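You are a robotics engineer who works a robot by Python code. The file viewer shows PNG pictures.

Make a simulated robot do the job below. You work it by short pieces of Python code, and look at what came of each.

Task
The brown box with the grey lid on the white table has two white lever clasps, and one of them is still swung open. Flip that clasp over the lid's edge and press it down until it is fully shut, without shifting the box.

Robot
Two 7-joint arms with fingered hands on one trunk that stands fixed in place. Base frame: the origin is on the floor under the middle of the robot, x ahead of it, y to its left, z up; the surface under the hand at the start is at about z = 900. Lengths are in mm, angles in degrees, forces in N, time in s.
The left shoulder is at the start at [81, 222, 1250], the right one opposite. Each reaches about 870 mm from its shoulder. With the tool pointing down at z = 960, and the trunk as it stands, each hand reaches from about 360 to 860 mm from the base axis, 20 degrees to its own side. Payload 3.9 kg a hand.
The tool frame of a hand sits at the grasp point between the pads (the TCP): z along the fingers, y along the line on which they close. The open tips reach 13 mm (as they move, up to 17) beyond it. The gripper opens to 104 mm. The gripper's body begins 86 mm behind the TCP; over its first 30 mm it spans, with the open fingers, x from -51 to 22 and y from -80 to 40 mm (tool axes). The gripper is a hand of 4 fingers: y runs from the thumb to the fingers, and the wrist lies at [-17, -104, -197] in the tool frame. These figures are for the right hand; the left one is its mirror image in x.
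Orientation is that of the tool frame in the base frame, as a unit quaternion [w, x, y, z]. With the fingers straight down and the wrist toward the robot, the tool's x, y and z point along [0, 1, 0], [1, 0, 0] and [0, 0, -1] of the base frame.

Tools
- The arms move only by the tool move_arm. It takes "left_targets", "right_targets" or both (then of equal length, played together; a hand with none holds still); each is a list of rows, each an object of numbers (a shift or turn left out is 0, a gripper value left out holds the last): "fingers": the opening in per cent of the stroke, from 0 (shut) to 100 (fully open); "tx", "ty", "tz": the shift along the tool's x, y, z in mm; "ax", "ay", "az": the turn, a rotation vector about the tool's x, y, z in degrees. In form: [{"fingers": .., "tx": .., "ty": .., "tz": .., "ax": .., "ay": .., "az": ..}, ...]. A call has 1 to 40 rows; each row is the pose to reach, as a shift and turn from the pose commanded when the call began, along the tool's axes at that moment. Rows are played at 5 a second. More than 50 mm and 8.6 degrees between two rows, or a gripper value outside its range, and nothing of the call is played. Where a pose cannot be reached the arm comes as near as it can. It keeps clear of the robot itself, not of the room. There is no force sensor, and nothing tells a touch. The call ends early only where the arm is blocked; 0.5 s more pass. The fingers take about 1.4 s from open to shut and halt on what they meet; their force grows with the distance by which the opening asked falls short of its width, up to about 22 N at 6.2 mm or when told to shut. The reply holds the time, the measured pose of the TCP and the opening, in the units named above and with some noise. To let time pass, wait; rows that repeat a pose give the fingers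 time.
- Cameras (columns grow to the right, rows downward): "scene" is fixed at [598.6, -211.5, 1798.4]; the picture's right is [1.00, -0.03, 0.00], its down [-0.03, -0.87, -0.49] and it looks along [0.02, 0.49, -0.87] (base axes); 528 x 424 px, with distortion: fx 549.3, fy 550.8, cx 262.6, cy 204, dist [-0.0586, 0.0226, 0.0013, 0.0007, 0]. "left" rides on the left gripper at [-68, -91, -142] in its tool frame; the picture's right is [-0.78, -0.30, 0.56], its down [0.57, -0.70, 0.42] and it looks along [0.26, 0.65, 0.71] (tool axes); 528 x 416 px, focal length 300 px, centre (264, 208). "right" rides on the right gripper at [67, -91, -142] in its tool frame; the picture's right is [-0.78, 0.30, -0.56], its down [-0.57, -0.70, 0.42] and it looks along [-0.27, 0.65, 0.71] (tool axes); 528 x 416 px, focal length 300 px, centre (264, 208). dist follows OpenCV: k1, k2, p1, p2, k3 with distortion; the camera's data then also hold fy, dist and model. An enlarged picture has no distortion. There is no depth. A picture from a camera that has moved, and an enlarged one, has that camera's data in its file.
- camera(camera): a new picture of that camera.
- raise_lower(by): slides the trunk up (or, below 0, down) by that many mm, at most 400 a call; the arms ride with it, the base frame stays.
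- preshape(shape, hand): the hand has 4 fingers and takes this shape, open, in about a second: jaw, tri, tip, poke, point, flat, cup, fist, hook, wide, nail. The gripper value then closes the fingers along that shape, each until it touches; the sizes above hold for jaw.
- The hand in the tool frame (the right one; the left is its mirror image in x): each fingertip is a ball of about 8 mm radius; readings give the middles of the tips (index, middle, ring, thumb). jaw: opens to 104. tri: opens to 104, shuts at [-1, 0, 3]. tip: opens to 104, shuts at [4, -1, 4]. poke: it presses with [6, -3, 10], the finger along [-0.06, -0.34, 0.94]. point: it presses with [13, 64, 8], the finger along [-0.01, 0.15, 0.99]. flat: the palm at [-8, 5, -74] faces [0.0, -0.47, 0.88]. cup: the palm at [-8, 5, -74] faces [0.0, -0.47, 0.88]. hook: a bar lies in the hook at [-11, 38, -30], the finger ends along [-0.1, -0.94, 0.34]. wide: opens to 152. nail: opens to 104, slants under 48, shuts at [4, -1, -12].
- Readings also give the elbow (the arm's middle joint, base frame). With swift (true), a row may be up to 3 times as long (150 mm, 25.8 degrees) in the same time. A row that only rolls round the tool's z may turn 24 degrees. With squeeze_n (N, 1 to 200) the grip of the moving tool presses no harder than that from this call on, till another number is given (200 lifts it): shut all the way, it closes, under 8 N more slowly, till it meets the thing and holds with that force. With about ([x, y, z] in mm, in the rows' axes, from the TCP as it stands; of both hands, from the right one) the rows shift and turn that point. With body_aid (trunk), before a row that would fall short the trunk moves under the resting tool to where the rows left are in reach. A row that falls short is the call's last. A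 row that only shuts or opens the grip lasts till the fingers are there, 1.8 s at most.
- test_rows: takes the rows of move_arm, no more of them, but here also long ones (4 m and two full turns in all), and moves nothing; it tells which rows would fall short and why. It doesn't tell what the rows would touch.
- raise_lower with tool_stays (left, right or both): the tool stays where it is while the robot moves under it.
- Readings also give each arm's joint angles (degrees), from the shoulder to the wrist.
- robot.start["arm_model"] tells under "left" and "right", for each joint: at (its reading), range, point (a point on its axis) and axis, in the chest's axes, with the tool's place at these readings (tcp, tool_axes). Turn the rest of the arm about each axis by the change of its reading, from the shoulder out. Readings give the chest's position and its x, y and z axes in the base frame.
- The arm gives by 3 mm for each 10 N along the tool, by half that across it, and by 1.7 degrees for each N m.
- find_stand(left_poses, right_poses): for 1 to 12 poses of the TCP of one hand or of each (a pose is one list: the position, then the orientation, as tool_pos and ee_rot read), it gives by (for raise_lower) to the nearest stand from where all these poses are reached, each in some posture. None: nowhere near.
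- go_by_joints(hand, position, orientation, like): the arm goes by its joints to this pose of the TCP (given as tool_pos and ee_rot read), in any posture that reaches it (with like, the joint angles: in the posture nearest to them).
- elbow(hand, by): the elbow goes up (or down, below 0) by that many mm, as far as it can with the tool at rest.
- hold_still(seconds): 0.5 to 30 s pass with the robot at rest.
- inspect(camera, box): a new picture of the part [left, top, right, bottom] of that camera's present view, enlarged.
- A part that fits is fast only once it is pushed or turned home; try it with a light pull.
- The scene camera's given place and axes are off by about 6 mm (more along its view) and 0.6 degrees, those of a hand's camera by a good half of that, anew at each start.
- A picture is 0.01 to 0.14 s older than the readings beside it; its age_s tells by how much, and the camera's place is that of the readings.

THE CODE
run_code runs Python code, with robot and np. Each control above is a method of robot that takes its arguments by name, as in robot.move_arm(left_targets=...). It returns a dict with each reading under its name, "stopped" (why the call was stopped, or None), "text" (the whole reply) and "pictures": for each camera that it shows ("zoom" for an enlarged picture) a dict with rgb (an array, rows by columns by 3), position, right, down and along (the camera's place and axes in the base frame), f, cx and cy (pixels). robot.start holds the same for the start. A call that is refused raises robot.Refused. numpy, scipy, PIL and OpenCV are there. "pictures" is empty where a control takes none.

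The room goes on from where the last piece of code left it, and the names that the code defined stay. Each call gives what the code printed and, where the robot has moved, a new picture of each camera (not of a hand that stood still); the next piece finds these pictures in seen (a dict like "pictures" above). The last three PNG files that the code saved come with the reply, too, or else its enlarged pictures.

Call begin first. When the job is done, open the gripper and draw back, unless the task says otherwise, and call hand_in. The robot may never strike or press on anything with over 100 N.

Request:
begin()

```text
The code runs in /workdir/runs/start0.
time_s: 0.0
left_tool_pos: [524.4, 303.8, 1209.2]
left_ee_rot: [0.0, 0.707, 0.707, 0.0]
left_opening: 103.6
left_shape: jaw
left_fingertips: [[-12.1, 59.1, 3.3], [10.6, 59.7, 4.0], [35.4, 60.1, -0.5], [0.0, -59.7, 0.6]]
left_joint angles: [31.8, 62.9, 2.3, 126.6, 62.3, -103.9, 39.9]
left_elbow: [212.8, 467.3, 1164.8]
right_tool_pos: [547.8, -169.8, 1208.3]
right_ee_rot: [0.0, 0.707, 0.707, 0.0]
right_opening: 103.7
right_shape: jaw
right_fingertips: [[11.7, 59.4, 3.3], [-10.9, 60.4, 3.8], [-35.0, 58.2, 0.2], [0.2, -60.6, 1.6]]
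right_joint angles: [56.7, 64.3, -29.3, 126.6, 62.9, -99.0, 61.1]
right_elbow: [278.4, -439.1, 1229.7]
trunk travel left (down, up): [-700.0, 240.0]
chest position: [0.6, -0.7, 1247.2]
chest axes: [[1.0, -0.0002, -0.0002], [0.0002, 1.0, 0.0], [0.0002, 0.0, 1.0]]
at 0 s; pictures: scene, right, left
```

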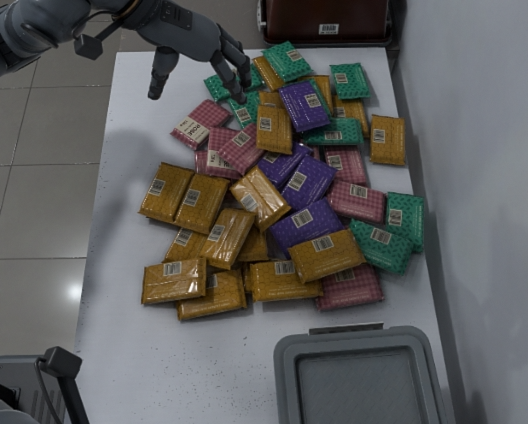

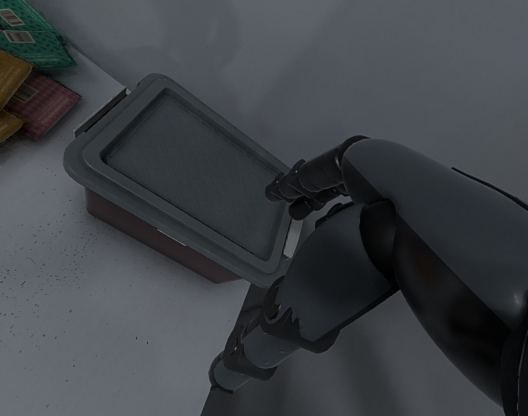

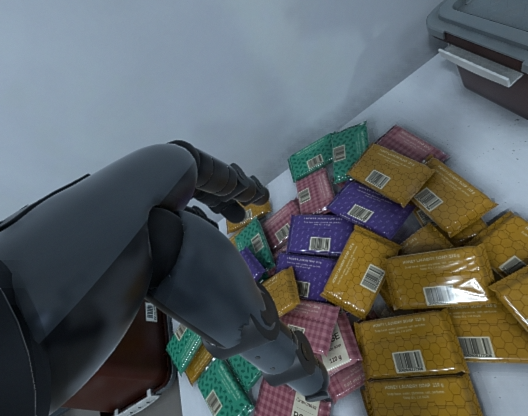

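```python
import json
print(robot.start.keys())
for k,v in robot.start['pictures'].items():
    print(k,{a:b for a,b in v.items() if a!='rgb'})
print(robot.start['arm_model'])
r=robot.inspect(camera='scene',box=[260,290,470,424])
r=robot.inspect(camera='left',box=[408,0,528,120])
r=robot.inspect(camera='right',box=[40,50,340,310])
```

```text
dict_keys(['stopped', 'text', 'time_s', 'left_tool_pos', 'left_ee_rot', 'left_opening', 'left_shape', 'left_fingertips', 'left_joint angles', 'left_elbow', 'right_tool_pos', 'right_ee_rot', 'right_opening', 'right_shape', 'right_fingertips', 'right_joint angles', 'right_elbow', 'trunk travel left (down, up)', 'chest position', 'chest axes', 'pictures', 'arm_model'])
scene {'position': array([ 598.6, -211.5, 1798.4]), 'right': array([ 0.9995, -0.0312,  0.    ]), 'down': array([-0.0271, -0.871 , -0.4906]), 'along': array([ 0.0153,  0.4903, -0.8714]), 'f': 549.3, 'cx': 262.6, 'cy': 204.0, 'fy': 550.8, 'dist': array([-0.0586,  0.0226,  0.0013,  0.0007,  0.    ]), 'model': 'radial', 'age_s': 0.028}
right {'position': array([ 457.3, -103.5, 1351. ]), 'right': array([ 0.2964, -0.7756,  0.5573]), 'down': array([-0.7015, -0.5727, -0.4241]), 'along': array([ 0.6481, -0.2652, -0.7139]), 'f': 299.9, 'cx': 264.0, 'cy': 208.0, 'age_s': 0.04}
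left {'position': array([ 433.6,  236.3, 1351.2]), 'right': array([-0.2956, -0.7759, -0.5573]), 'down': array([-0.7013,  0.5723, -0.4249]), 'along': array([ 0.6487,  0.2652, -0.7134]), 'f': 299.9, 'cx': 264.0, 'cy': 208.0, 'age_s': 0.048}
{'left': {'at': [31.75, 62.9, 2.26, 126.65, 62.33, -103.89, 39.86], 'range': [[-66.0, 170.0], [-23.0, 147.0], [-147.0, 147.0], [2.0, 144.0], [-164.0, 164.0], [-115.0, 115.0], [-172.0, 172.0]], 'point': [[69.8, 153.5, 0.1], [80.6, 222.1, 3.0], [112.5, 296.6, -27.8], [211.7, 466.5, -83.9], [284.5, 416.8, -13.1], [420.4, 319.8, 159.1], [453.5, 319.8, 115.2]], 'axis': [[0.0001, -0.9553, -0.2956], [0.8503, -0.1555, 0.5029], [-0.3675, -0.8594, 0.3556], [0.4101, -0.4929, -0.7674], [-0.4504, 0.6222, -0.6403], [-0.512, -0.7675, -0.3857], [-0.6019, 0.0002, 0.7986]], 'slides': [False, False, False, False, False, False, False], 'tcp': [524.8, 303.0, -37.5], 'tool_axes': [[0.0003, 1.0, 0.0], [1.0, -0.0003, 0.0001], [0.0001, 0.0, -1.0]]}, 'right': {'at': [56.69, 64.34, -29.35, 126.55, 62.93, -98.98, 61.11], 'range': [[-66.0, 170.0], [-23.0, 147.0], [-147.0, 147.0], [2.0, 144.0], [-164.0, 164.0], [-115.0, 115.0], [-172.0, 172.0]], 'point': [[69.8, -153.6, 0.1], [86.9, -220.4, 8.9], [136.2, -290.7, -3.2], [274.5, -440.7, -19.4], [333.2, -357.3, 29.4], [442.8, -186.7, 157.4], [476.0, -186.7, 113.5]], 'axis': [[-0.0001, -0.9554, 0.2955], [-0.5491, -0.2469, -0.7985], [0.5683, -0.8108, -0.1401], [-0.2651, -0.3416, 0.9017], [0.2873, 0.8647, 0.412], [0.699, -0.4833, 0.527], [0.602, -0.0001, -0.7985]], 'slides': [False, False, False, False, False, False, False], 'tcp': [547.3, -169.9, -39.1], 'tool_axes': [[0.0002, 1.0, 0.0001], [1.0, -0.0002, 0.0002], [0.0002, 0.0001, -1.0]]}}
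at 0 s; pictures: 002_zoom.png, 003_zoom.png, 004_zoom.png
```

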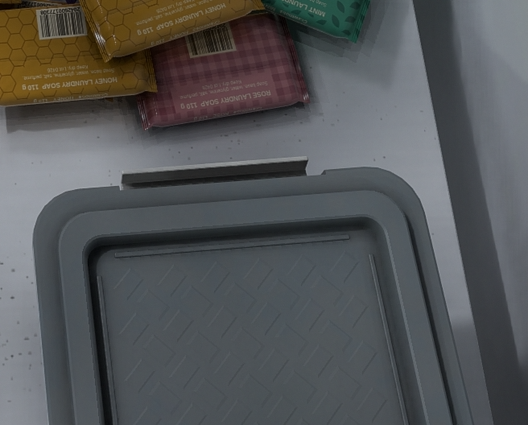

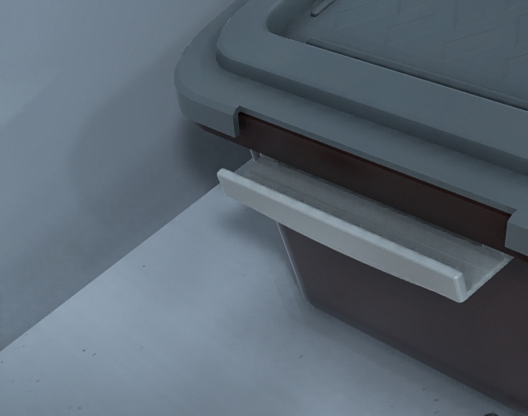

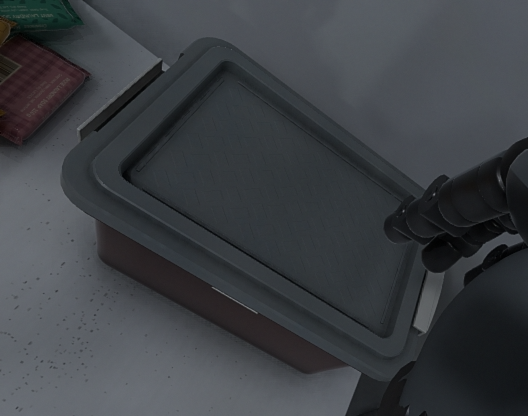

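```python
from PIL import Image
import cv2
P={}
def zoom(cam,box,name):
    r=robot.inspect(camera=cam,box=box)
    P[name]=r['pictures']['zoom']
    print(name,{a:b for a,b in P[name].items() if a!='rgb'}, P[name]['rgb'].shape)
    return P[name]
zoom('scene',[300,305,390,375],'s1')
zoom('right',[60,75,150,146],'r1')
zoom('right',[250,190,340,261],'r2')
```

```text
s1 {'position': array([ 598.6, -211.5, 1798.4]), 'right': array([ 0.9995, -0.0312,  0.    ]), 'down': array([-0.0271, -0.871 , -0.4906]), 'along': array([ 0.0153,  0.4903, -0.8714]), 'f': 3194.3, 'cx': -218.1, 'cy': -580.1, 'age_s': 0.028} (425, 528, 3)
r1 {'position': array([ 457.3, -103.5, 1351. ]), 'right': array([ 0.2964, -0.7756,  0.5573]), 'down': array([-0.7015, -0.5727, -0.4241]), 'along': array([ 0.6481, -0.2652, -0.7139]), 'f': 1757.4, 'cx': 1195.6, 'cy': 779.3, 'age_s': 0.04} (416, 528, 3)
r2 {'position': array([ 457.3, -103.5, 1351. ]), 'right': array([ 0.2964, -0.7756,  0.5573]), 'down': array([-0.7015, -0.5727, -0.4241]), 'along': array([ 0.6481, -0.2652, -0.7139]), 'f': 1757.4, 'cx': 82.4, 'cy': 105.5, 'age_s': 0.04} (416, 528, 3)
at 0 s; pictures: 005_zoom.png, 006_zoom.png, 007_zoom.png
```

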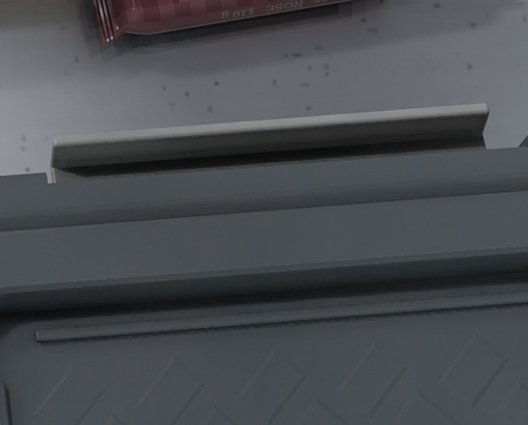

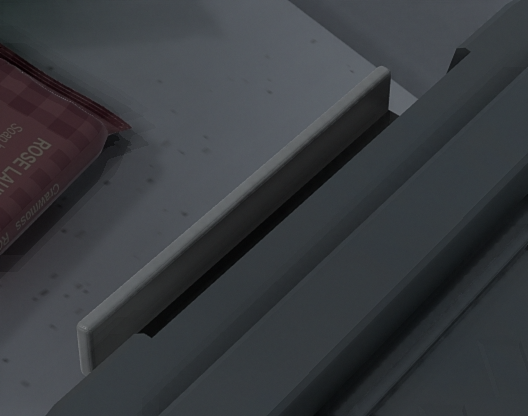

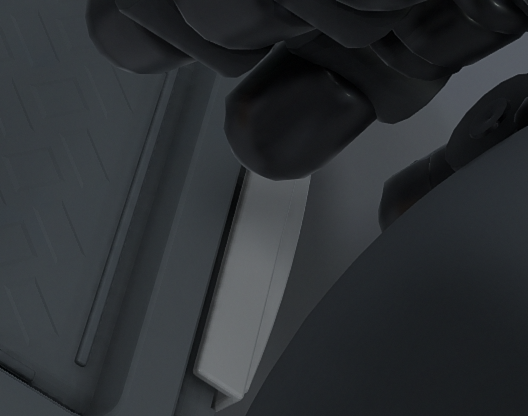

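```python
zoom('left',[435,20,528,93],'l1')
zoom('scene',[240,0,410,130],'s2')
```

```text
l1 {'position': array([ 433.6,  236.3, 1351.2]), 'right': array([-0.2956, -0.7759, -0.5573]), 'down': array([-0.7013,  0.5723, -0.4249]), 'along': array([ 0.6487,  0.2652, -0.7134]), 'f': 1702.9, 'cx': -970.8, 'cy': 1068.1, 'age_s': 0.048} (416, 528, 3)
s2 {'position': array([ 598.6, -211.5, 1798.4]), 'right': array([ 0.9995, -0.0312,  0.    ]), 'down': array([-0.0271, -0.871 , -0.4906]), 'along': array([ 0.0153,  0.4903, -0.8714]), 'f': 1686.1, 'cx': 70.0, 'cy': 642.1, 'age_s': 0.028} (425, 528, 3)
at 0 s; pictures: 008_zoom.png, 009_zoom.png
```

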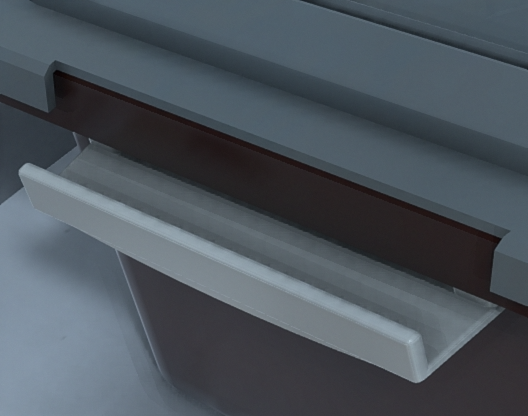

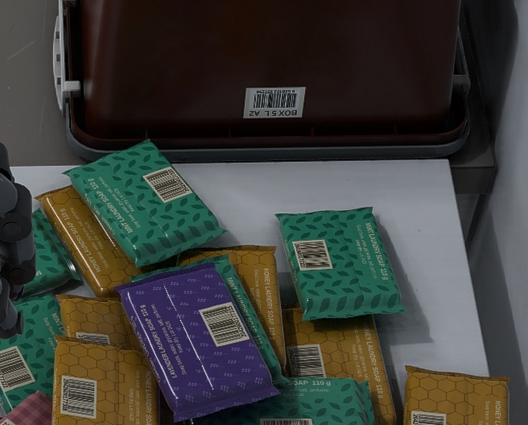

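```python
def ray(p,u,v):
    if 'dist' in p and p.get('dist') is not None:
        K=np.array([[p['f'],0,p['cx']],[0,p.get('fy',p['f']),p['cy']],[0,0,1]])
        x,y=cv2.undistortPoints(np.array([[[u,v]]],float),K,np.array(p['dist']))[0,0]
    else:
        x=(u-p['cx'])/p['f'];y=(v-p['cy'])/p.get('fy',p['f'])
    d=np.array(p['along'])+x*np.array(p['right'])+y*np.array(p['down'])
    return np.array(p['position'],float),d/np.linalg.norm(d)
def tri(*obs):
    A=np.zeros((3,3));b=np.zeros(3);R=[]
    for n,u,v in obs:
        o,d=ray(P[n],u,v);M=np.eye(3)-np.outer(d,d);A+=M;b+=M@o;R.append((o,M))
    X=np.linalg.solve(A,b)
    return X.round(1),[round(float(np.linalg.norm(M@(X-o))),1) for o,M in R]
def proj(p,X):
    d=np.array(X,float)-p['position']
    z=d@p['along']
    return np.array([p['cx']+p['f']*(d@p['right'])/z,p['cy']+p.get('fy',p['f'])*(d@p['down'])/z])
def onz(n,u,v,z):
    o,d=ray(P[n],u,v);return (o+d*(z-o[2])/d[2]).round(1)
print('tip near',tri(('s1',55,140),('r1',84,326),('l1',413,337)),tri(('r1',84,326),('l1',413,337)))
print('tip far',tri(('s1',487,106),('r1',385,69),('l1',25,168)),tri(('r1',385,69),('l1',25,168)))
print('base near',tri(('s1',53,168),('r1',85,372),('l1',418,380)))
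print('base far',tri(('s1',483,132),('r1',389,110),('l1',33,205)))
print('notch near',tri(('s1',46,174),('r1',135,334),('l1',497,246)))
print('notch far',tri(('s1',528,137),('r1',458,49),('l1',47,75)))
```

```text
tip near (array([ 677.2,   24.8, 1015.3]), [4.8, 4.6, 2.5]) (array([ 679.3,   26.8, 1015.1]), [2.7, 2.7])
tip far (array([ 785.9,   30.2, 1014.4]), [4.4, 4.5, 2.7]) (array([ 788. ,   32. , 1014.2]), [2.9, 2.9])
base near (array([ 677.7,   22.7, 1000.8]), [5.6, 4.9, 2.5])
base far (array([ 788. ,   28. , 1000.6]), [5.1, 5.2, 3.3])
notch near (array([ 672.9,   12.3, 1029.7]), [4.9, 4.4, 2.4])
notch far (array([ 791.6,   18.1, 1028.7]), [4.7, 4.6, 2.7])
at 0 s; pictures: none, as the robot has not moved
```

```python
from scipy.spatial.transform import Rotation as Rot, Slerp
def q2R(q): return Rot.from_quat([q[1],q[2],q[3],q[0]])
def R2q(R):
    q=R.as_quat();return [float(q[3]),float(q[0]),float(q[1]),float(q[2])]
Rdown=Rot.from_matrix(np.array([[0,1,0],[1,0,0],[0,0,-1]]).T)
last=robot.start
cmd={h:(np.array(last[h+'_tool_pos'],float),Rdown) for h in('left','right')}
def resync(h):
    cmd[h]=(np.array(last[h+'_tool_pos'],float),q2R(last[h+'_ee_rot']))
def interp(p0,R0,p1,R1,step=30,ang=6,n=None):
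    a=np.degrees((R0.inv()*R1).magnitude())
    if n is None: n=int(max(1,np.ceil(np.linalg.norm(p1-p0)/step),np.ceil(a/ang)))
    rv=(R0.inv()*R1).as_rotvec()
    return [(p0+(p1-p0)*k/n,R0*Rot.from_rotvec(rv*k/n)) for k in range(1,n+1)]
def torows(h,poses,fingers=None):
    p0,R0=cmd[h];rows=[]
    for i,(p,R) in enumerate(poses):
        t=R0.inv().apply(np.array(p)-p0);a=np.degrees((R0.inv()*R).as_rotvec())
        row=dict(tx=float(t[0]),ty=float(t[1]),tz=float(t[2]),ax=float(a[0]),ay=float(a[1]),az=float(a[2]))
        if fingers is not None: row['fingers']=float(fingers[i] if hasattr(fingers,'__len__') else fingers)
        rows.append(row)
    return rows
def show(r,hs=('left','right')):
    print('t',r['time_s'],'stopped',r['stopped'])
    for h in hs:
        if h+'_tool_pos' in r:
            p=np.array(r[h+'_tool_pos']);e=np.degrees((q2R(r[h+'_ee_rot'])*cmd[h][1].inv()).as_rotvec())
            print(h,p,'err',(p-cmd[h][0]).round(1),e.round(1),'open',r[h+'_opening'],'J',r[h+'_joint angles'],'elb',r[h+'_elbow'])
def play(h,poses,fingers=None,**kw):
    global last
    r=robot.move_arm(**{h+'_targets':torows(h,poses,fingers)},**kw)
    last=r;cmd[h]=(np.array(poses[-1][0],float),poses[-1][1])
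    show(r,(h,))
    if r['stopped'] or 'short' in r['text']: print(r['text'])
    return r
def go(h,p,R=None,step=30,ang=6,fingers=None,**kw):
    p0,R0=cmd[h]
    if R is None:R=R0
    return play(h,interp(p0,R0,np.array(p,float),R,step,ang),fingers,**kw)
def test(h,poses):
    r=robot.test_rows(**{h+'_targets':torows(h,poses)});print(r['text']);return r
def pitch(deg): return Rot.from_rotvec([0,-np.radians(deg),0])*Rdown
print(pitch(30).as_matrix().round(2))
test('right',[(np.array([540,-330,1170.]),pitch(20))])
test('left',[(np.array([560,110,1130.]),pitch(30))])
```

```text
[[ 0.    0.87  0.5 ]
 [ 1.    0.    0.  ]
 [ 0.    0.5  -0.87]]
every row is in reach
right fingertips at the last pose, as now bent (base frame): [[596.0, -318.0, 1187.0], [597.0, -341.0, 1186.0], [595.0, -365.0, 1190.0], [484.0, -330.0, 1148.0]]
every row is in reach
left fingertips at the last pose, as now bent (base frame): [[613.0, 97.0, 1157.0], [615.0, 120.0, 1157.0], [613.0, 144.0, 1160.0], [509.0, 109.0, 1100.0]]
at 0 s; pictures: scene
```

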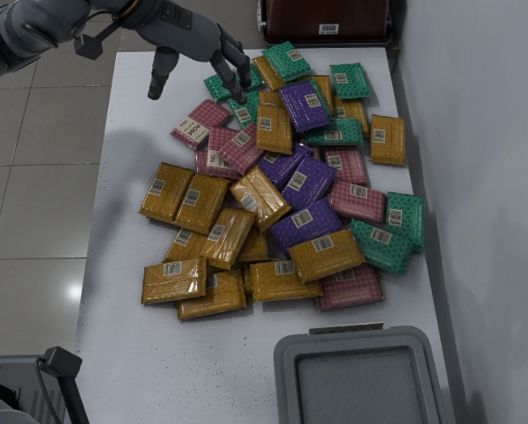

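```python
r=go('right',[540,-330,1170],pitch(15))
r=go('left',[560,130,1130],pitch(25))
```

```text
t 1.9 stopped None
right [ 540.1 -329.2 1169.9] err [ 0.1  0.8 -0.1] [-0.  -0.1  0.3] open 103.7 J [3.6, 75.8, 10.6, 134.0, 53.9, -71.0, 43.6] elb [110.2, -506.0, 1182.8]
t 3.8 stopped None
left [ 561.7  129.6 1131.8] err [ 1.7 -0.4  1.8] [ 0.  -0.1  0.3] open 103.6 J [34.0, 52.5, -38.1, 135.8, 10.6, -85.7, 65.1] elb [236.7, 427.3, 1111.6]
at 4 s; pictures: scene, right, left
```

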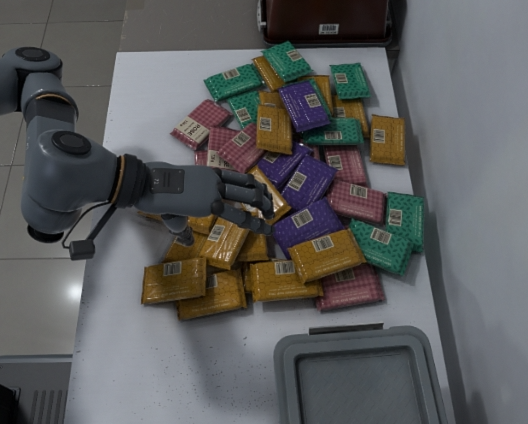

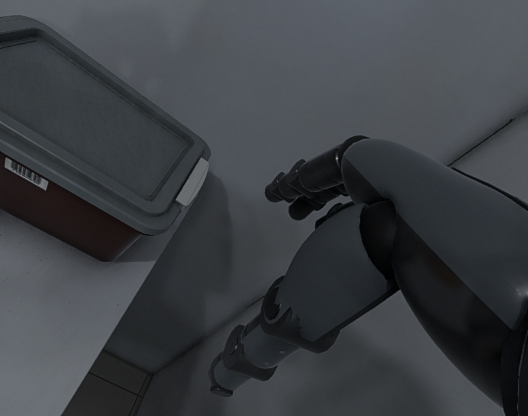

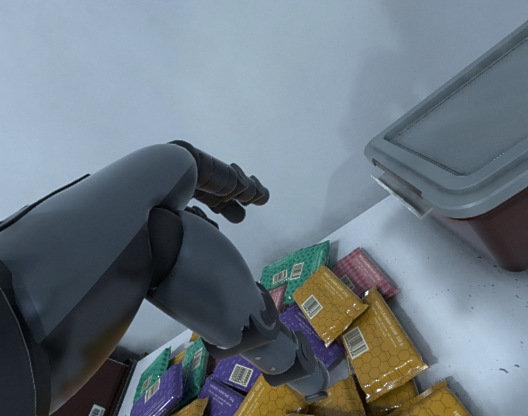

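```python
P['R2']=seen['right'];P['L2']=seen['left'];P['S0']=robot.start['pictures']['scene'];P['R0']=robot.start['pictures']['right'];P['L0']=robot.start['pictures']['left']
zoom('right',[135,140,245,240],'r3')
zoom('left',[358,150,453,225],'l2')
zoom('right',[0,0,300,300],'r4')
```

```text
r3 {'position': array([ 413.2, -262.7, 1285.1]), 'right': array([ 0.143 , -0.7748,  0.616 ]), 'down': array([-0.5654, -0.5747, -0.5916]), 'along': array([ 0.8123, -0.2637, -0.5202]), 'f': 1247.8, 'cx': 571.8, 'cy': 282.9, 'age_s': 0.033} (416, 528, 3)
l2 {'position': array([ 418.5,   63.3, 1220.8]), 'right': array([-0.0298, -0.7755, -0.6307]), 'down': array([-0.4576,  0.5715, -0.6811]), 'along': array([ 0.8886,  0.2683, -0.372 ]), 'f': 1663.7, 'cx': -520.9, 'cy': 321.7, 'age_s': 0.041} (416, 528, 3)
r4 {'position': array([ 413.2, -262.7, 1285.1]), 'right': array([ 0.143 , -0.7748,  0.616 ]), 'down': array([-0.5654, -0.5747, -0.5916]), 'along': array([ 0.8123, -0.2637, -0.5202]), 'f': 415.9, 'cx': 366.1, 'cy': 288.4, 'age_s': 0.033} (416, 528, 3)
at 4 s; pictures: 016_zoom.png, 017_zoom.png, 018_zoom.png
```

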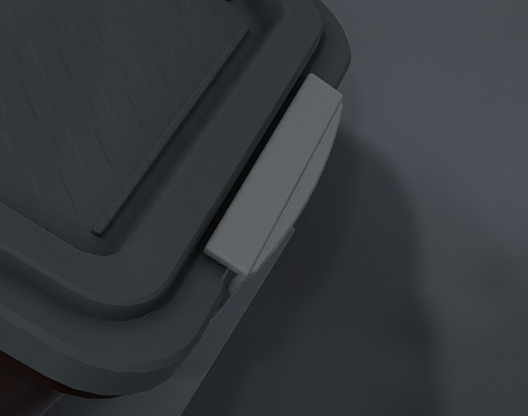

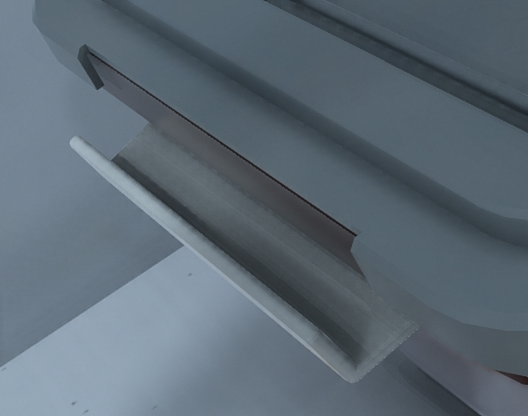

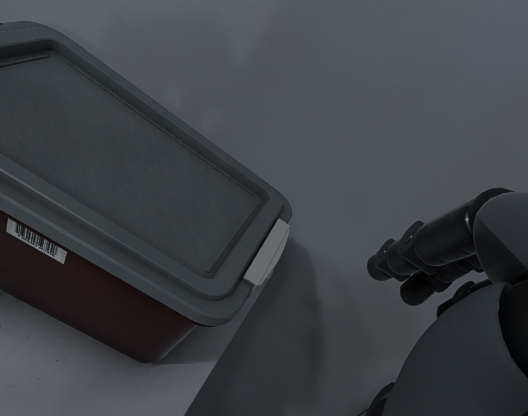

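```python
test('right',[(np.array([590,-335,1060.]),pitch(50))])
test('left',[(np.array([600,100,1065.]),pitch(50))])
for nm,o in {'pack pink corner':(('s1',103,42),('L0',0,0))}.items(): pass
print('lid near-left', onz('S0',274,348,1030), 'table corner', onz('S0',386,48,900), onz('S0',116,52,900), onz('S0',452,420,900), onz('S0',73,400,900))
print('table edge right', onz('R2',62,415,900), onz('R2',155,262,900), onz('R0',203,415,900), onz('R0',250,284,900))
print('box bottom', tri(('R2',108,262),('R0',218,283)))
print('shut clasp', tri(('r3',206,251),('r2',196,371)), tri(('r3',247,274),('r2',240,398)))
```

```text
every row is in reach
right fingertips at the last pose, as now bent (base frame): [[630.0, -323.0, 1103.0], [631.0, -346.0, 1103.0], [628.0, -370.0, 1106.0], [552.0, -335.0, 1013.0]]
every row is in reach
left fingertips at the last pose, as now bent (base frame): [[641.0, 87.0, 1109.0], [642.0, 110.0, 1109.0], [639.0, 134.0, 1111.0], [563.0, 99.0, 1019.0]]
lid near-left [ 620.8  -10.7 1030. ] table corner [904.8 687.8 900. ] [297.1 695.3 900. ] [896.5 -98.9 900. ] [303.6 -50.8 900. ]
table edge right [ 506.6 -302.4  900. ] [ 711.3 -301.4  900. ] [ 499.  -305.9  900. ] [ 700.3 -302.6  900. ]
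box bottom (array([ 670.4, -247.8,  900.8]), [0.8, 0.8])
shut clasp (array([ 690.4, -270.4, 1042.9]), [0.0, 0.0]) (array([ 690.5, -283.3, 1044.2]), [0.1, 0.1])
at 4 s; pictures: scene
```

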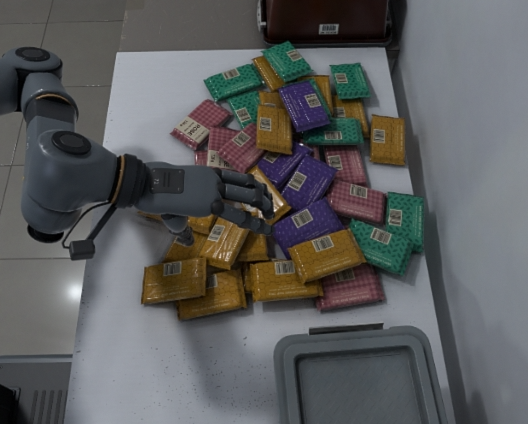

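```python
r=go('right',[585,-350,1065],pitch(50))
r=go('left',[590,95,1070],pitch(50))
```

```text
t 5.7 stopped None
right [ 584.7 -348.7 1062.8] err [-0.3  1.3 -2.2] [-0.2  0.2  0.3] open 103.7 J [-12.6, 35.8, -0.4, 121.7, -6.2, -22.5, 41.0] elb [35.9, -391.4, 1014.6]
t 7.1 stopped None
left [ 589.2   94.4 1069.9] err [-0.8 -0.6 -0.1] [0.2 0.1 0.2] open 103.6 J [24.4, 46.5, -53.7, 120.4, -39.4, -65.2, 86.1] elb [204.8, 406.4, 1062.9]
at 7 s; pictures: scene, right, left
```

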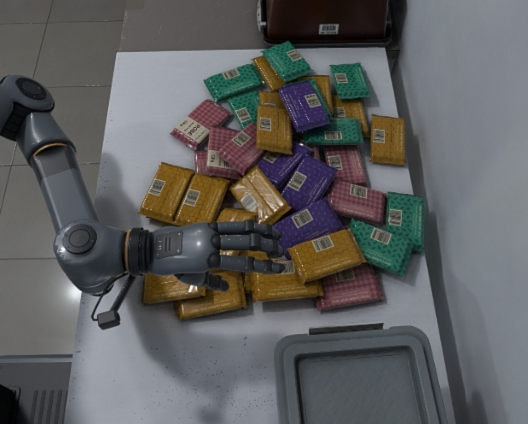

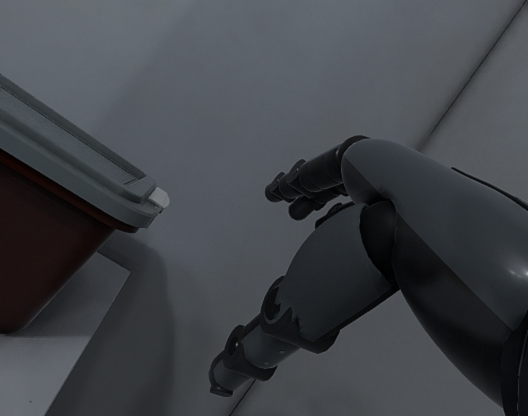

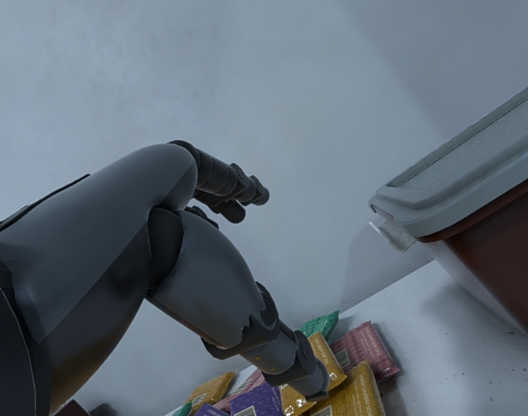

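```python
P['R3']=seen['right'];P['L3']=seen['left']
def Kmat(p): return np.array([[p['f'],0,p['cx']],[0,p.get('fy',p['f']),p['cy']],[0,0,1.]])
def level(name,target,f,out,size=(800,640),gamma=0.7,up=(0,0,1)):
    p=P[name];a=np.array(target,float)-p['position'];a/=np.linalg.norm(a)
    r_=np.cross(a,up);r_/=np.linalg.norm(r_);d=np.cross(a,r_)
    q=dict(position=p['position'],right=r_,down=d,along=a,f=f,cx=size[0]/2,cy=size[1]/2)
    H=Kmat(q)@np.array([r_,d,a])@np.linalg.inv(np.array([p['right'],p['down'],p['along']]))@np.linalg.inv(Kmat(p))
    im=cv2.warpPerspective(np.ascontiguousarray(p['rgb']),H,size,flags=cv2.INTER_CUBIC)
    im=(255*(im/255.)**gamma).clip(0,255).astype(np.uint8)
    q['rgb']=im;P[out]=q;Image.fromarray(im).save(out+'.png');return q
def look(cam,X,half,name,f=None,base=None,gamma=0.7,up=(0,0,1)):
    p=base or seen[cam];u,v=proj(p,X)
    W,Hh=p['rgb'].shape[1],p['rgb'].shape[0]
    l=int(np.clip(u-half*1.27,0,W-2*half*1.27));t=int(np.clip(v-half,0,Hh-2*half))
    r=robot.inspect(camera=cam,box=[l,t,int(l+2*half*1.27),int(t+2*half)])
    P[name+'_raw']=r['pictures']['zoom']
    return level(name+'_raw',X,f or P[name+'_raw']['f']*1.4,name,gamma=gamma,up=up)
look('left',[690,10,1015],45,'l3');look('right',[700,-275,1025],45,'r5',gamma=0.55)
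```

```text
at 7 s; pictures: l3.png, r5.png
```

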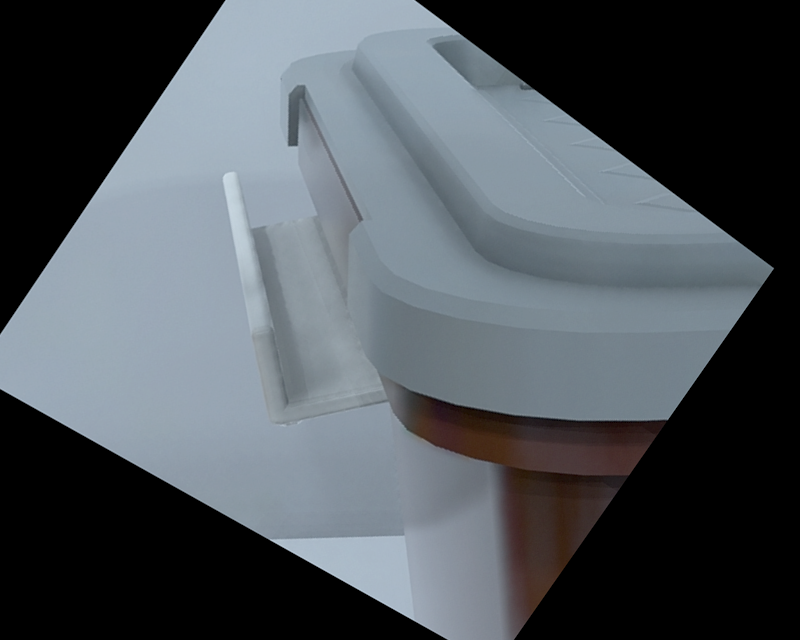

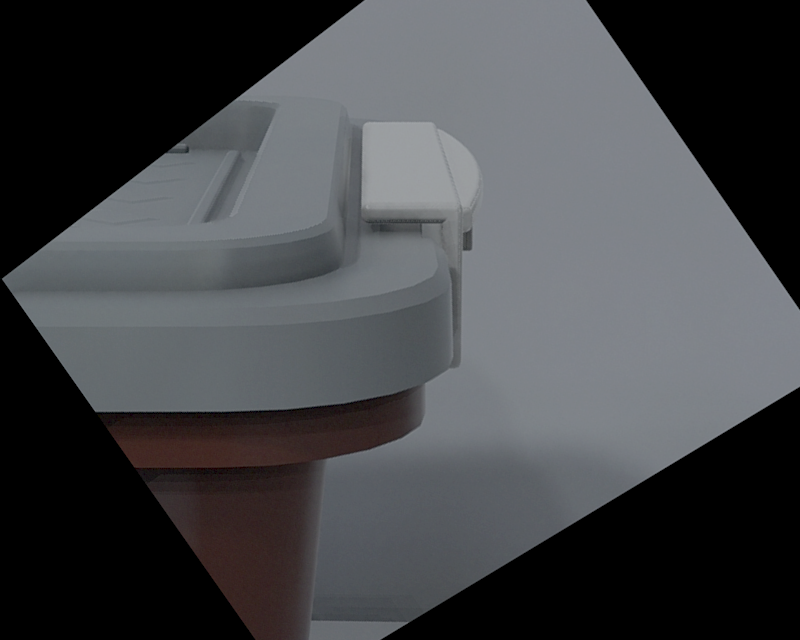

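```python
def onx(n,u,v,x):
    o,d=ray(P[n],u,v);return (o+d*(x-o[0])/d[0]).round(1)
print('open tip near',tri(('l3',260,330),('l1',413,337)),tri(('l3',260,330),('l1',413,337),('r1',84,326)))
print('open tip far',tri(('l3',231,174),('l1',25,168),('l2',75,140)),tri(('l3',231,174),('l1',25,168),('l2',75,140),('r1',385,69)))
print('open base near',tri(('l3',274,422),('l1',418,382),('l2',355,382)))
print('open root near',tri(('l1',503,308),('l2',418,326)))
print('shut tip near',tri(('r5',363,208),('r3',206,251)),'far',tri(('r5',364,123),('r3',311,74)))
print('shut corner near',tri(('r5',458,208),('r3',248,274)),'far',tri(('r5',433,122),('r3',342,94)))
for uv in [(260,330),(274,422),(385,400),(288,405)]: print('l3',uv,onx('l3',*uv,679))
for uv in [(363,208),(363,222),(458,208),(460,366),(445,222)]: print('r5',uv,onx('r5',*uv,692))
print('rib',onx('r5',484,185,745))
print('recess corner far', tri(('l3',430,41),('R0',166,90)))
```

```text
open tip near (array([ 673.4,   29.9, 1018.6]), [0.1, 0.1]) (array([ 678.5,   28. , 1016.6]), [2.1, 2.9, 3.0])
open tip far (array([ 778.6,   35.7, 1018.6]), [0.6, 0.5, 0.9]) (array([ 785.9,   33.9, 1015.9]), [2.7, 2.8, 2.3, 4.0])
open base near (array([ 672.9,   28.3, 1005.1]), [0.5, 0.4, 0.7])
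open root near (array([ 671. ,   13.9, 1010.8]), [1.5, 1.5])
shut tip near (array([ 690. , -270.2, 1043.3]), [0.2, 0.2]) far (array([ 797.8, -265. , 1043.9]), [0.1, 0.1])
shut corner near (array([ 692.4, -283.6, 1043. ]), [0.1, 0.1]) far (array([ 799.6, -278.1, 1043.9]), [0.3, 0.3])
l3 (260, 330) [ 679.   30. 1017.]
l3 (274, 422) [ 679.    28.3 1003.6]
l3 (385, 400) [ 679.    12.8 1006.5]
l3 (288, 405) [ 679.    26.4 1006.1]
r5 (363, 208) [ 692. -270. 1043.]
r5 (363, 222) [ 692.  -270.  1040.9]
r5 (458, 208) [ 692.  -283.5 1043. ]
r5 (460, 366) [ 692.  -283.9 1019.9]
r5 (445, 222) [ 692.  -281.7 1041. ]
rib [ 745.  -287.9 1039. ]
recess corner far (array([ 815.3,   -7.8, 1037.3]), [3.7, 3.7])
at 7 s; pictures: none, as the robot has not moved
```

```python
def yaw(deg,R=Rdown): return Rot.from_rotvec([0,0,np.radians(deg)])*R
for yw in(-60,-70,-80):
    R=yaw(yw)
    tip=np.array([728,45,990.]);p=tip-R.apply([0,105,-19])
    print(yw,p.round(0))
    test('left',[(np.array([600,170,1150.]),pitch(20)),(p+[0,0,120],R),(p,R),(p+[0,-30,45],R)])
test('right',[(np.array([520,-330,1100.]),pitch(50)),(np.array([520,-45,1100.]),pitch(55)),(np.array([545,-45,1025.]),pitch(60))])
# packet heights near the clasp
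print('pink corner',tri(('s1',103,42),('R0',21,135)), tri(('S0',384,299),('R0',81,96),('L2',400,291)))
print('gold top corner',tri(('S0',365,261),('R0',33,66),('L2',367,307)))
```

```text
-60 [676. 136. 971.]
every row is in reach
left fingertips at the last pose, as now bent (base frame): [[695.0, 48.0, 1013.0], [716.0, 59.0, 1012.0], [736.0, 71.0, 1016.0], [646.0, 157.0, 1015.0]]
-70 [692. 144. 971.]
every row is in reach
left fingertips at the last pose, as now bent (base frame): [[702.0, 53.0, 1013.0], [724.0, 60.0, 1012.0], [746.0, 68.0, 1016.0], [672.0, 169.0, 1015.0]]
-80 [710. 148. 971.]
every row is in reach
left fingertips at the last pose, as now bent (base frame): [[709.0, 57.0, 1013.0], [732.0, 60.0, 1012.0], [755.0, 65.0, 1016.0], [700.0, 177.0, 1015.0]]
every row is in reach
right fingertips at the last pose, as now bent (base frame): [[577.0, -33.0, 1074.0], [578.0, -56.0, 1075.0], [575.0, -80.0, 1077.0], [516.0, -45.0, 972.0]]
pink corner (array([696.2,  90. , 916.1]), [11.8, 11.8]) (array([827.2, 117.4, 831.2]), [9.2, 42.9, 50.9])
gold top corner (array([791.6, 173.5, 871.9]), [11.8, 39.8, 50.2])
at 7 s; pictures: scene
```

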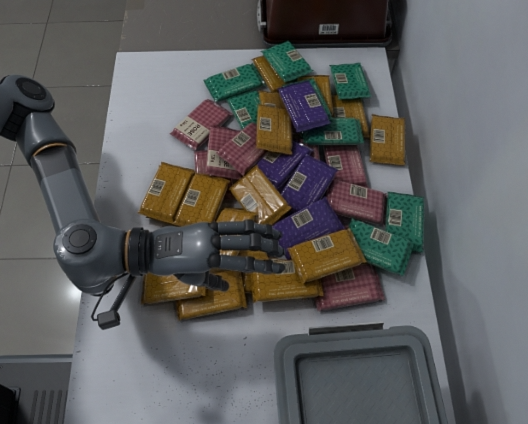

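```python
print(tri(('S0',365,261),('L2',324,266)),tri(('S0',300,284),('L2',367,307)),tri(('S0',349,229),('L2',293,296)),tri(('S0',287,248),('L2',328,344)))
r=go('left',[600,190,1160],pitch(20))
r=go('left',[690,190,1110],yaw(-70))
r=robot.preshape(shape='flat',hand='left');last=r;print(r['text'])
r=go('right',[520,-330,1100],pitch(50))
r=go('right',[520,-45,1100],pitch(55))
```

```text
(array([787.3, 164.4, 926.9]), [3.1, 3.1]) (array([672.5, 125.4, 933.9]), [5.1, 5.1]) (array([765.8, 227. , 927. ]), [3.4, 3.4]) (array([653.2, 187.5, 936.4]), [1.9, 1.9])
t 8.7 stopped None
left [ 601.7  188.5 1162.3] err [ 1.7 -1.5  2.3] [-0.1  0.   0.2] open 103.7 J [38.0, 61.5, -29.2, 128.8, 30.5, -80.0, 59.2] elb [238.5, 451.4, 1157.9]
t 11.9 stopped None
left [ 690.2  189.5 1111.5] err [ 0.2 -0.5  1.5] [-0.1  0.1  0. ] open 103.7 J [65.6, 45.9, -33.3, 69.0, 92.0, -84.1, -40.3] elb [334.5, 365.2, 1214.1]
time_s: 12.8
left_tool_pos: [690.7, 189.6, 1109.9]
left_ee_rot: [0.001, 0.985, 0.175, -0.001]
left_opening: 0.0
left_shape: flat
left_fingertips: [[-15.7, 94.3, -21.8], [11.4, 101.0, -14.9], [37.9, 93.3, -20.8], [-49.5, 51.3, -44.5]]
left_joint angles: [65.6, 45.8, -33.3, 68.9, 91.9, -84.0, -40.3]
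left_elbow: [334.5, 365.2, 1214.1]
right_tool_pos: [585.8, -349.0, 1061.8]
right_ee_rot: [0.299, 0.639, 0.642, 0.299]
right_opening: 103.7
right_shape: jaw
right_fingertips: [[11.7, 59.4, 3.3], [-10.9, 60.4, 3.8], [-35.5, 60.1, 0.2], [0.2, -60.6, 1.6]]
right_joint angles: [-12.7, 35.2, -0.3, 121.6, -6.7, -22.0, 40.8]
right_elbow: [34.7, -388.6, 1013.0]
trunk travel left (down, up): [-700.0, 240.0]
chest position: [0.3, -0.3, 1246.1]
chest axes: [[1.0, 0.0, -0.0002], [0.0, 1.0, 0.0001], [0.0002, -0.0001, 1.0]]
t 13.9 stopped None
right [ 519.8 -330.2 1099.4] err [-0.2 -0.2 -0.6] [-0.1 -0.1  0.1] open 103.7 J [-23.9, 36.7, 2.6, 137.0, -7.9, -27.0, 43.2] elb [-20.4, -390.1, 1028.0]
t 16.5 stopped None
right [ 520.4  -43.9 1097.4] err [ 0.4  1.1 -2.6] [-0.   0.2 -0.1] open 103.7 J [-2.5, 12.0, -43.8, 124.4, -63.5, -50.8, 59.8] elb [77.4, -262.5, 958.7]
at 17 s; pictures: scene, right, left
```

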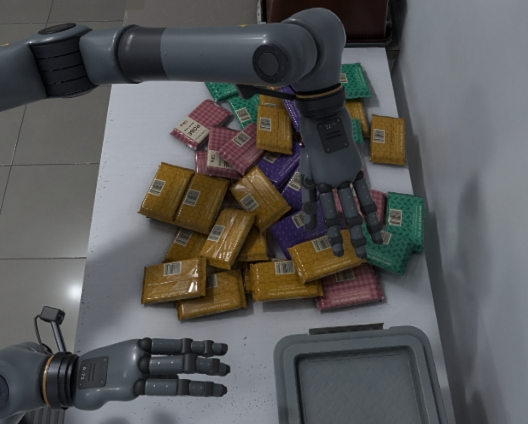

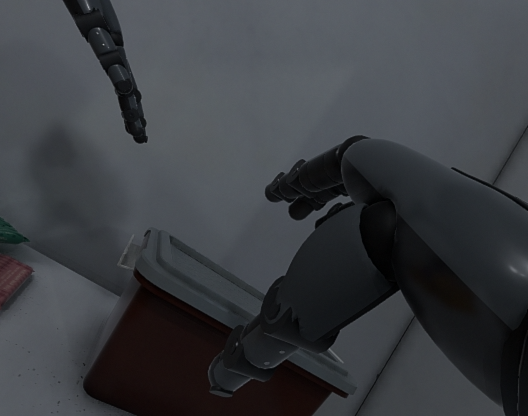

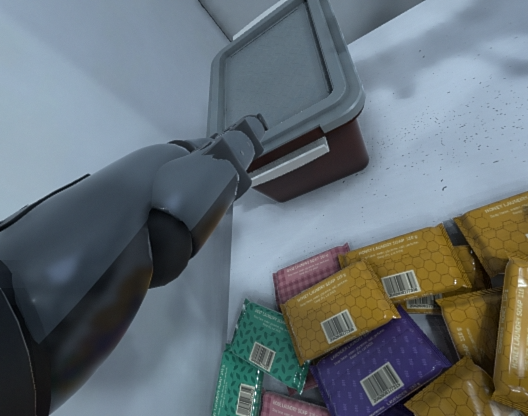

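```python
P['L4']=seen['left'];P['R4']=seen['right'];P['S4']=seen['scene']
look('left',[728,20,1015],55,'l4',base=P['L4'])
r=go('right',[545,-35,1025],pitch(58))
P['R5']=r['pictures']['right']
look('right',[690,15,1015],38,'r6',base=P['R5'],gamma=0.55)
```

```text
t 17.6 stopped None
right [ 546.4  -32.8 1022.3] err [ 1.4  2.2 -2.7] [-0.2  0.  -0.2] open 103.7 J [-2.1, 15.1, -42.5, 109.4, -79.7, -44.3, 84.2] elb [80.5, -278.8, 961.4]
Traceback (most recent call last):
  File "code14", line 5, in <module>
    P['R5']=r['pictures']['right']
            ~~~~~~~~~~~~~^^^^^^^^^
KeyError: 'right'
at 18 s; pictures: scene, right, l4.png
```

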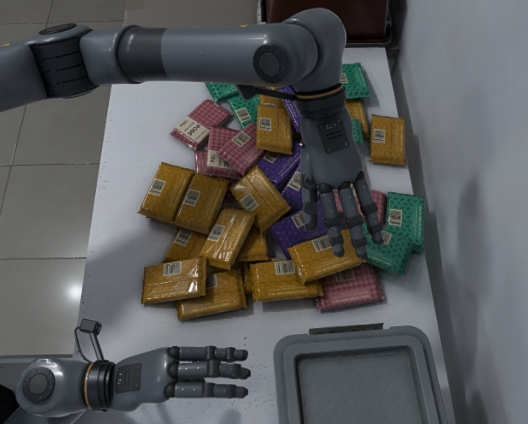

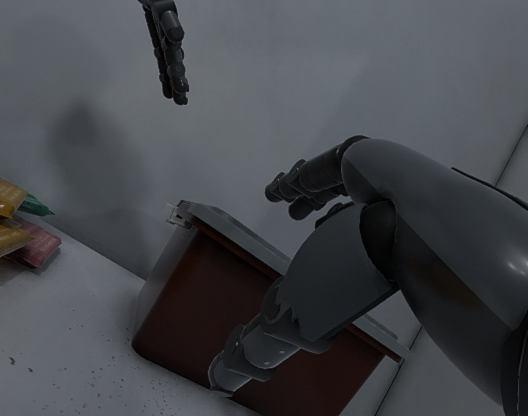

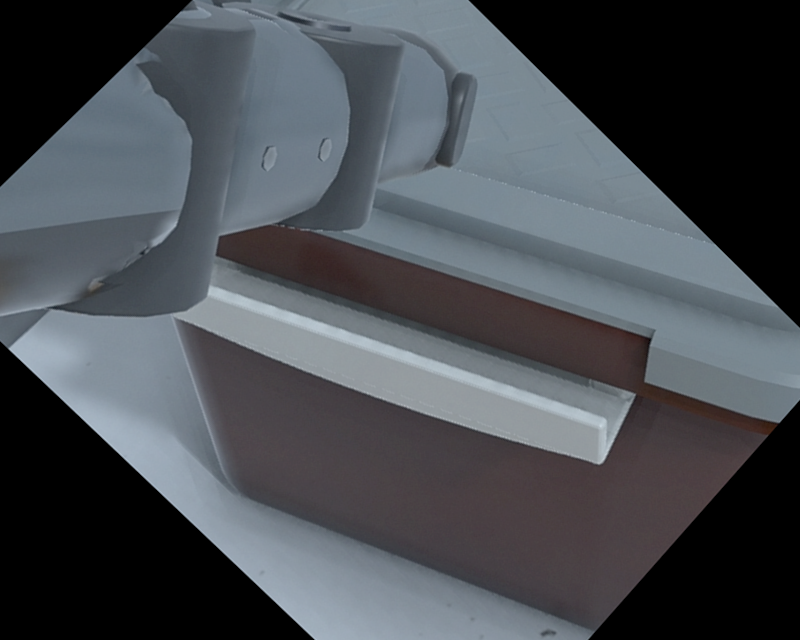

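```python
P['R5']=seen['right']
look('right',[690,15,1015],35,'r6',base=P['R5'],gamma=0.55)
print(P['R5']['position'])
print('tip near',tri(('l4',603,419),('l3',260,330),('l1',413,337)))
print('base near',tri(('l4',600,463),('l3',274,422),('l1',418,382)))
print('root near',tri(('l4',637,394),('l1',503,308)))
print('notch near top',tri(('l4',657,331),('l3',362,221),('l1',508,232)))
```

```text
[ 376.9   34.1 1023. ]
tip near (array([ 673.9,   29.8, 1018.4]), [0.3, 0.2, 0.3])
base near (array([ 673.8,   28.5, 1004.9]), [0.5, 0.5, 0.4])
root near (array([ 673.4,   11.5, 1010. ]), [0.4, 0.4])
notch near top (array([ 669.5,   16. , 1034.4]), [0.2, 0.4, 0.5])
at 18 s; pictures: r6.png
```

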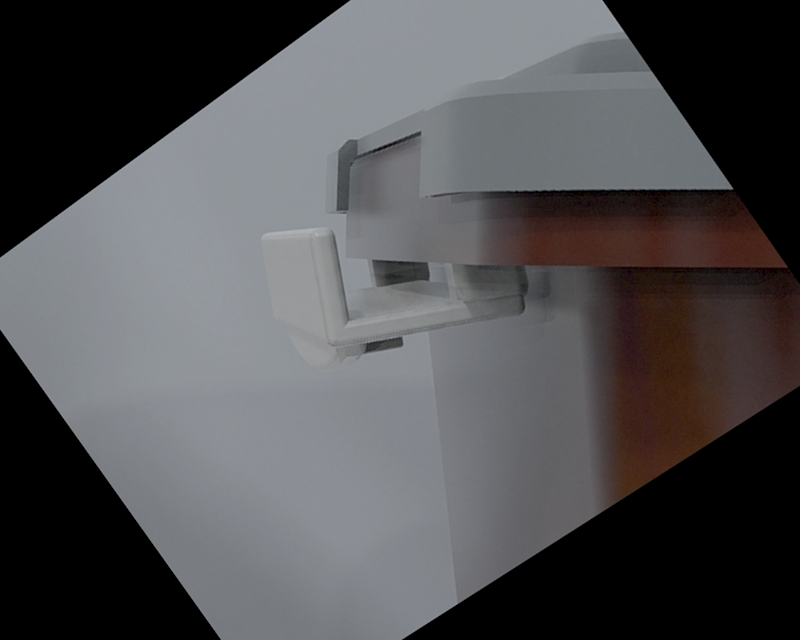

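```python
for nm,uv in dict(tip=(322,230),corner=(330,345),plate_end=(522,311),ear_top=(527,280),ear=(490,280),skirt_bot=(421,196),skirt_top=(421,112),rimbot=(430,263)).items(): print(nm,onx('r6',*uv,674))
print('rib',onx('r6',320,367,728),onx('r6',400,345,728))
print('far tip',onx('r6',264,235,782))
# left fingertips as seen by the right camera
def tips(h,r=None):
    r=r or last
    return np.array(r[h+'_tool_pos'])+q2R(r[h+'_ee_rot']).apply(np.array(r[h+'_fingertips']))
print(tips('left').round(1))
for t in tips('left'): print(proj(P['R5'],t).round(1),proj(P['L4'],t).round(1))
q=look('right',tips('left')[1],45,'r7',base=P['R5'],gamma=0.5)
im=q['rgb'].copy()
for t in tips('left')[:3]:
    u,v=proj(q,t);cv2.circle(im,(int(u),int(v)),int(8*q['f']/np.linalg.norm(t-q['position'])),(255,0,0),1)
Image.fromarray(im).save('r7.png')
```

```text
tip [ 674.    25.3 1026.1]
corner [ 674.    24.3 1012.4]
plate_end [ 674.     1.4 1016.5]
ear_top [6.7400e+02 8.0000e-01 1.0202e+03]
ear [ 674.     5.2 1020.2]
skirt_bot [ 674.    13.5 1030.2]
skirt_top [ 674.    13.5 1040.2]
rimbot [ 674.    12.4 1022.2]
rib [ 728.    24.  1007.4] [ 728.    12.7 1010.5]
far tip [ 782.    31.5 1026.5]
[[ 708.2   97.3 1130.8]
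 [ 737.3   94.9 1128.7]
 [ 761.   112.8 1133.1]
 [ 671.7  122.9 1157.3]]
[174.3  86.2] [227.5 142.6]
[174.2  98.5] [200.9 156.7]
[163.   92.4] [172.6 182.6]
[169.2  31.5] [244.6 123. ]
at 18 s; pictures: r7.png
```

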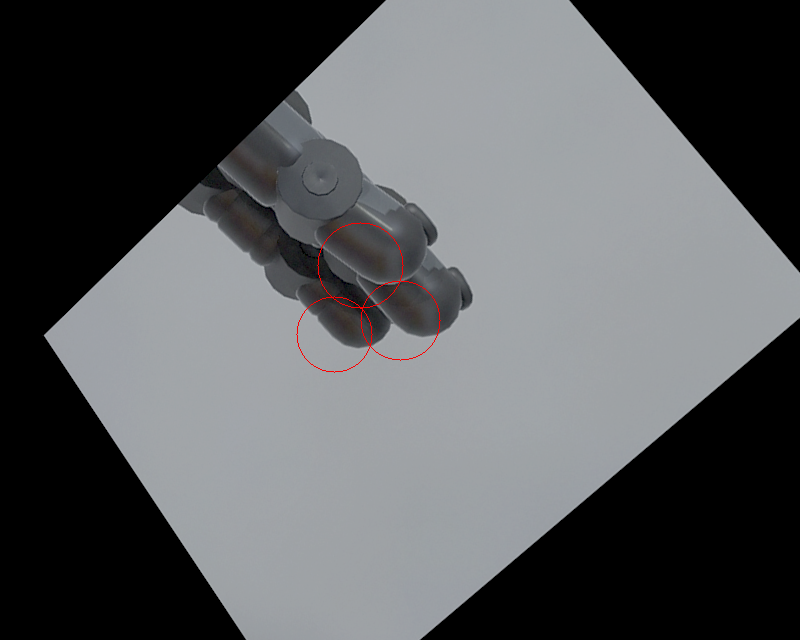

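```python
TIP=np.array([11.4,101.0,-14.9])
def Rl(yw=-72,tl=18): return yaw(yw,pitch(tl))
RL=Rl()
def tp(X,R=None):
    R=R or RL
    return (np.array(X,float)-R.apply(TIP),R)
print(RL.apply(np.array(last['left_fingertips'])-TIP).round(1))
test('left',[tp([736,90,1100]),tp([736,75,986]),tp([736,27,986]),tp([736,40,1019]),tp([736,20,1037])])
r=go('left',*tp([736,85,1080]))
print(tips('left').round(1))
```

```text
[[-28.5   0.8   3. ]
 [  0.5  -2.7   4.8]
 [ 24.5  15.2   6.3]
 [-66.1  33.9  17. ]]
every row is in reach
left fingertips at the last pose, as now bent (base frame): [[708.0, 20.0, 1041.0], [737.0, 17.0, 1042.0], [761.0, 34.0, 1044.0], [670.0, 53.0, 1054.0]]
t 18.9 stopped None
left [ 696.6  167.5 1035.8] err [-0.3 -1.   1.2] [-0.3 -0.  -0.2] open 0.0 J [52.9, 42.5, -26.4, 67.8, 100.3, -71.8, -54.7] elb [315.6, 369.1, 1155.8]
[[ 706.9   85.1 1084.6]
 [ 736.1   80.2 1087.1]
 [ 760.    99.3 1087.8]
 [ 669.4  118.3 1098.4]]
at 19 s; pictures: scene, left
```

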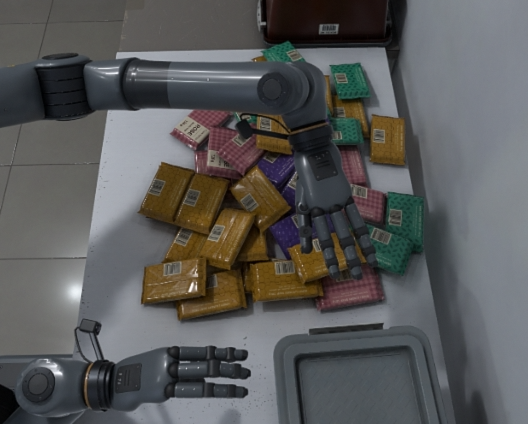

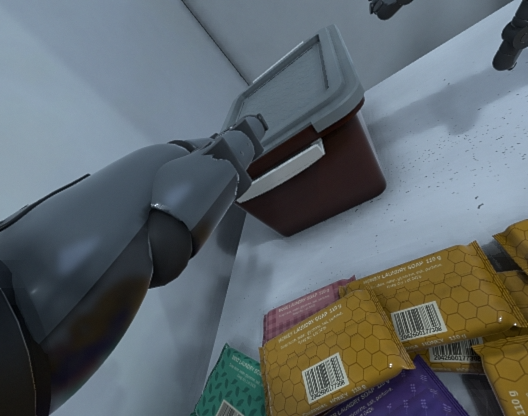

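```python
print(last['left_fingertips'])
TIP=np.array(last['left_fingertips'][1])
RL=Rl(-72,10)
print(RL.apply(np.array(last['left_fingertips'])-TIP).round(1))
r=go('left',*tp([738,75,1030]),step=20)
print(tips('left').round(1))
def side(name,X=(700,35,1010),half=60,gamma=0.5,marks=True):
    b=robot.camera(camera='right')['pictures']['right'];P[name+'_full']=b
    q=look('right',X,half,name,base=b,gamma=gamma)
    if marks:
        im=q['rgb'].copy()
        for t in tips('left')[:2]:
            u,v=proj(q,t);cv2.circle(im,(int(u),int(v)),int(8*q['f']/np.linalg.norm(t-q['position'])),(255,0,0),1)
        Image.fromarray(im).save(name+'.png')
    return q
side('r8',(700,80,1010),110)
```

```text
[[-15.5, 92.8, -20.7], [10.8, 106.5, -18.9], [39.4, 96.4, -23.0], [-41.0, 56.2, -47.3]]
[[-29.3   5.   -0.6]
 [  0.    0.    0. ]
 [ 23.9  19.    2.3]
 [-66.1  35.8  19.2]]
t 20.0 stopped None
left [696.7 166.7 994. ] err [ 0.4 -1.6  1.1] [-0.1  0.  -0.1] open 0.0 J [54.3, 40.3, -31.7, 65.2, 94.4, -71.8, -53.6] elb [322.7, 357.4, 1152.9]
[[ 709.    78.5 1030.7]
 [ 738.2   73.4 1031.3]
 [ 762.2   92.3 1033.5]
 [ 672.2  109.4 1050.5]]
at 20 s; pictures: scene, left, r8.png
```

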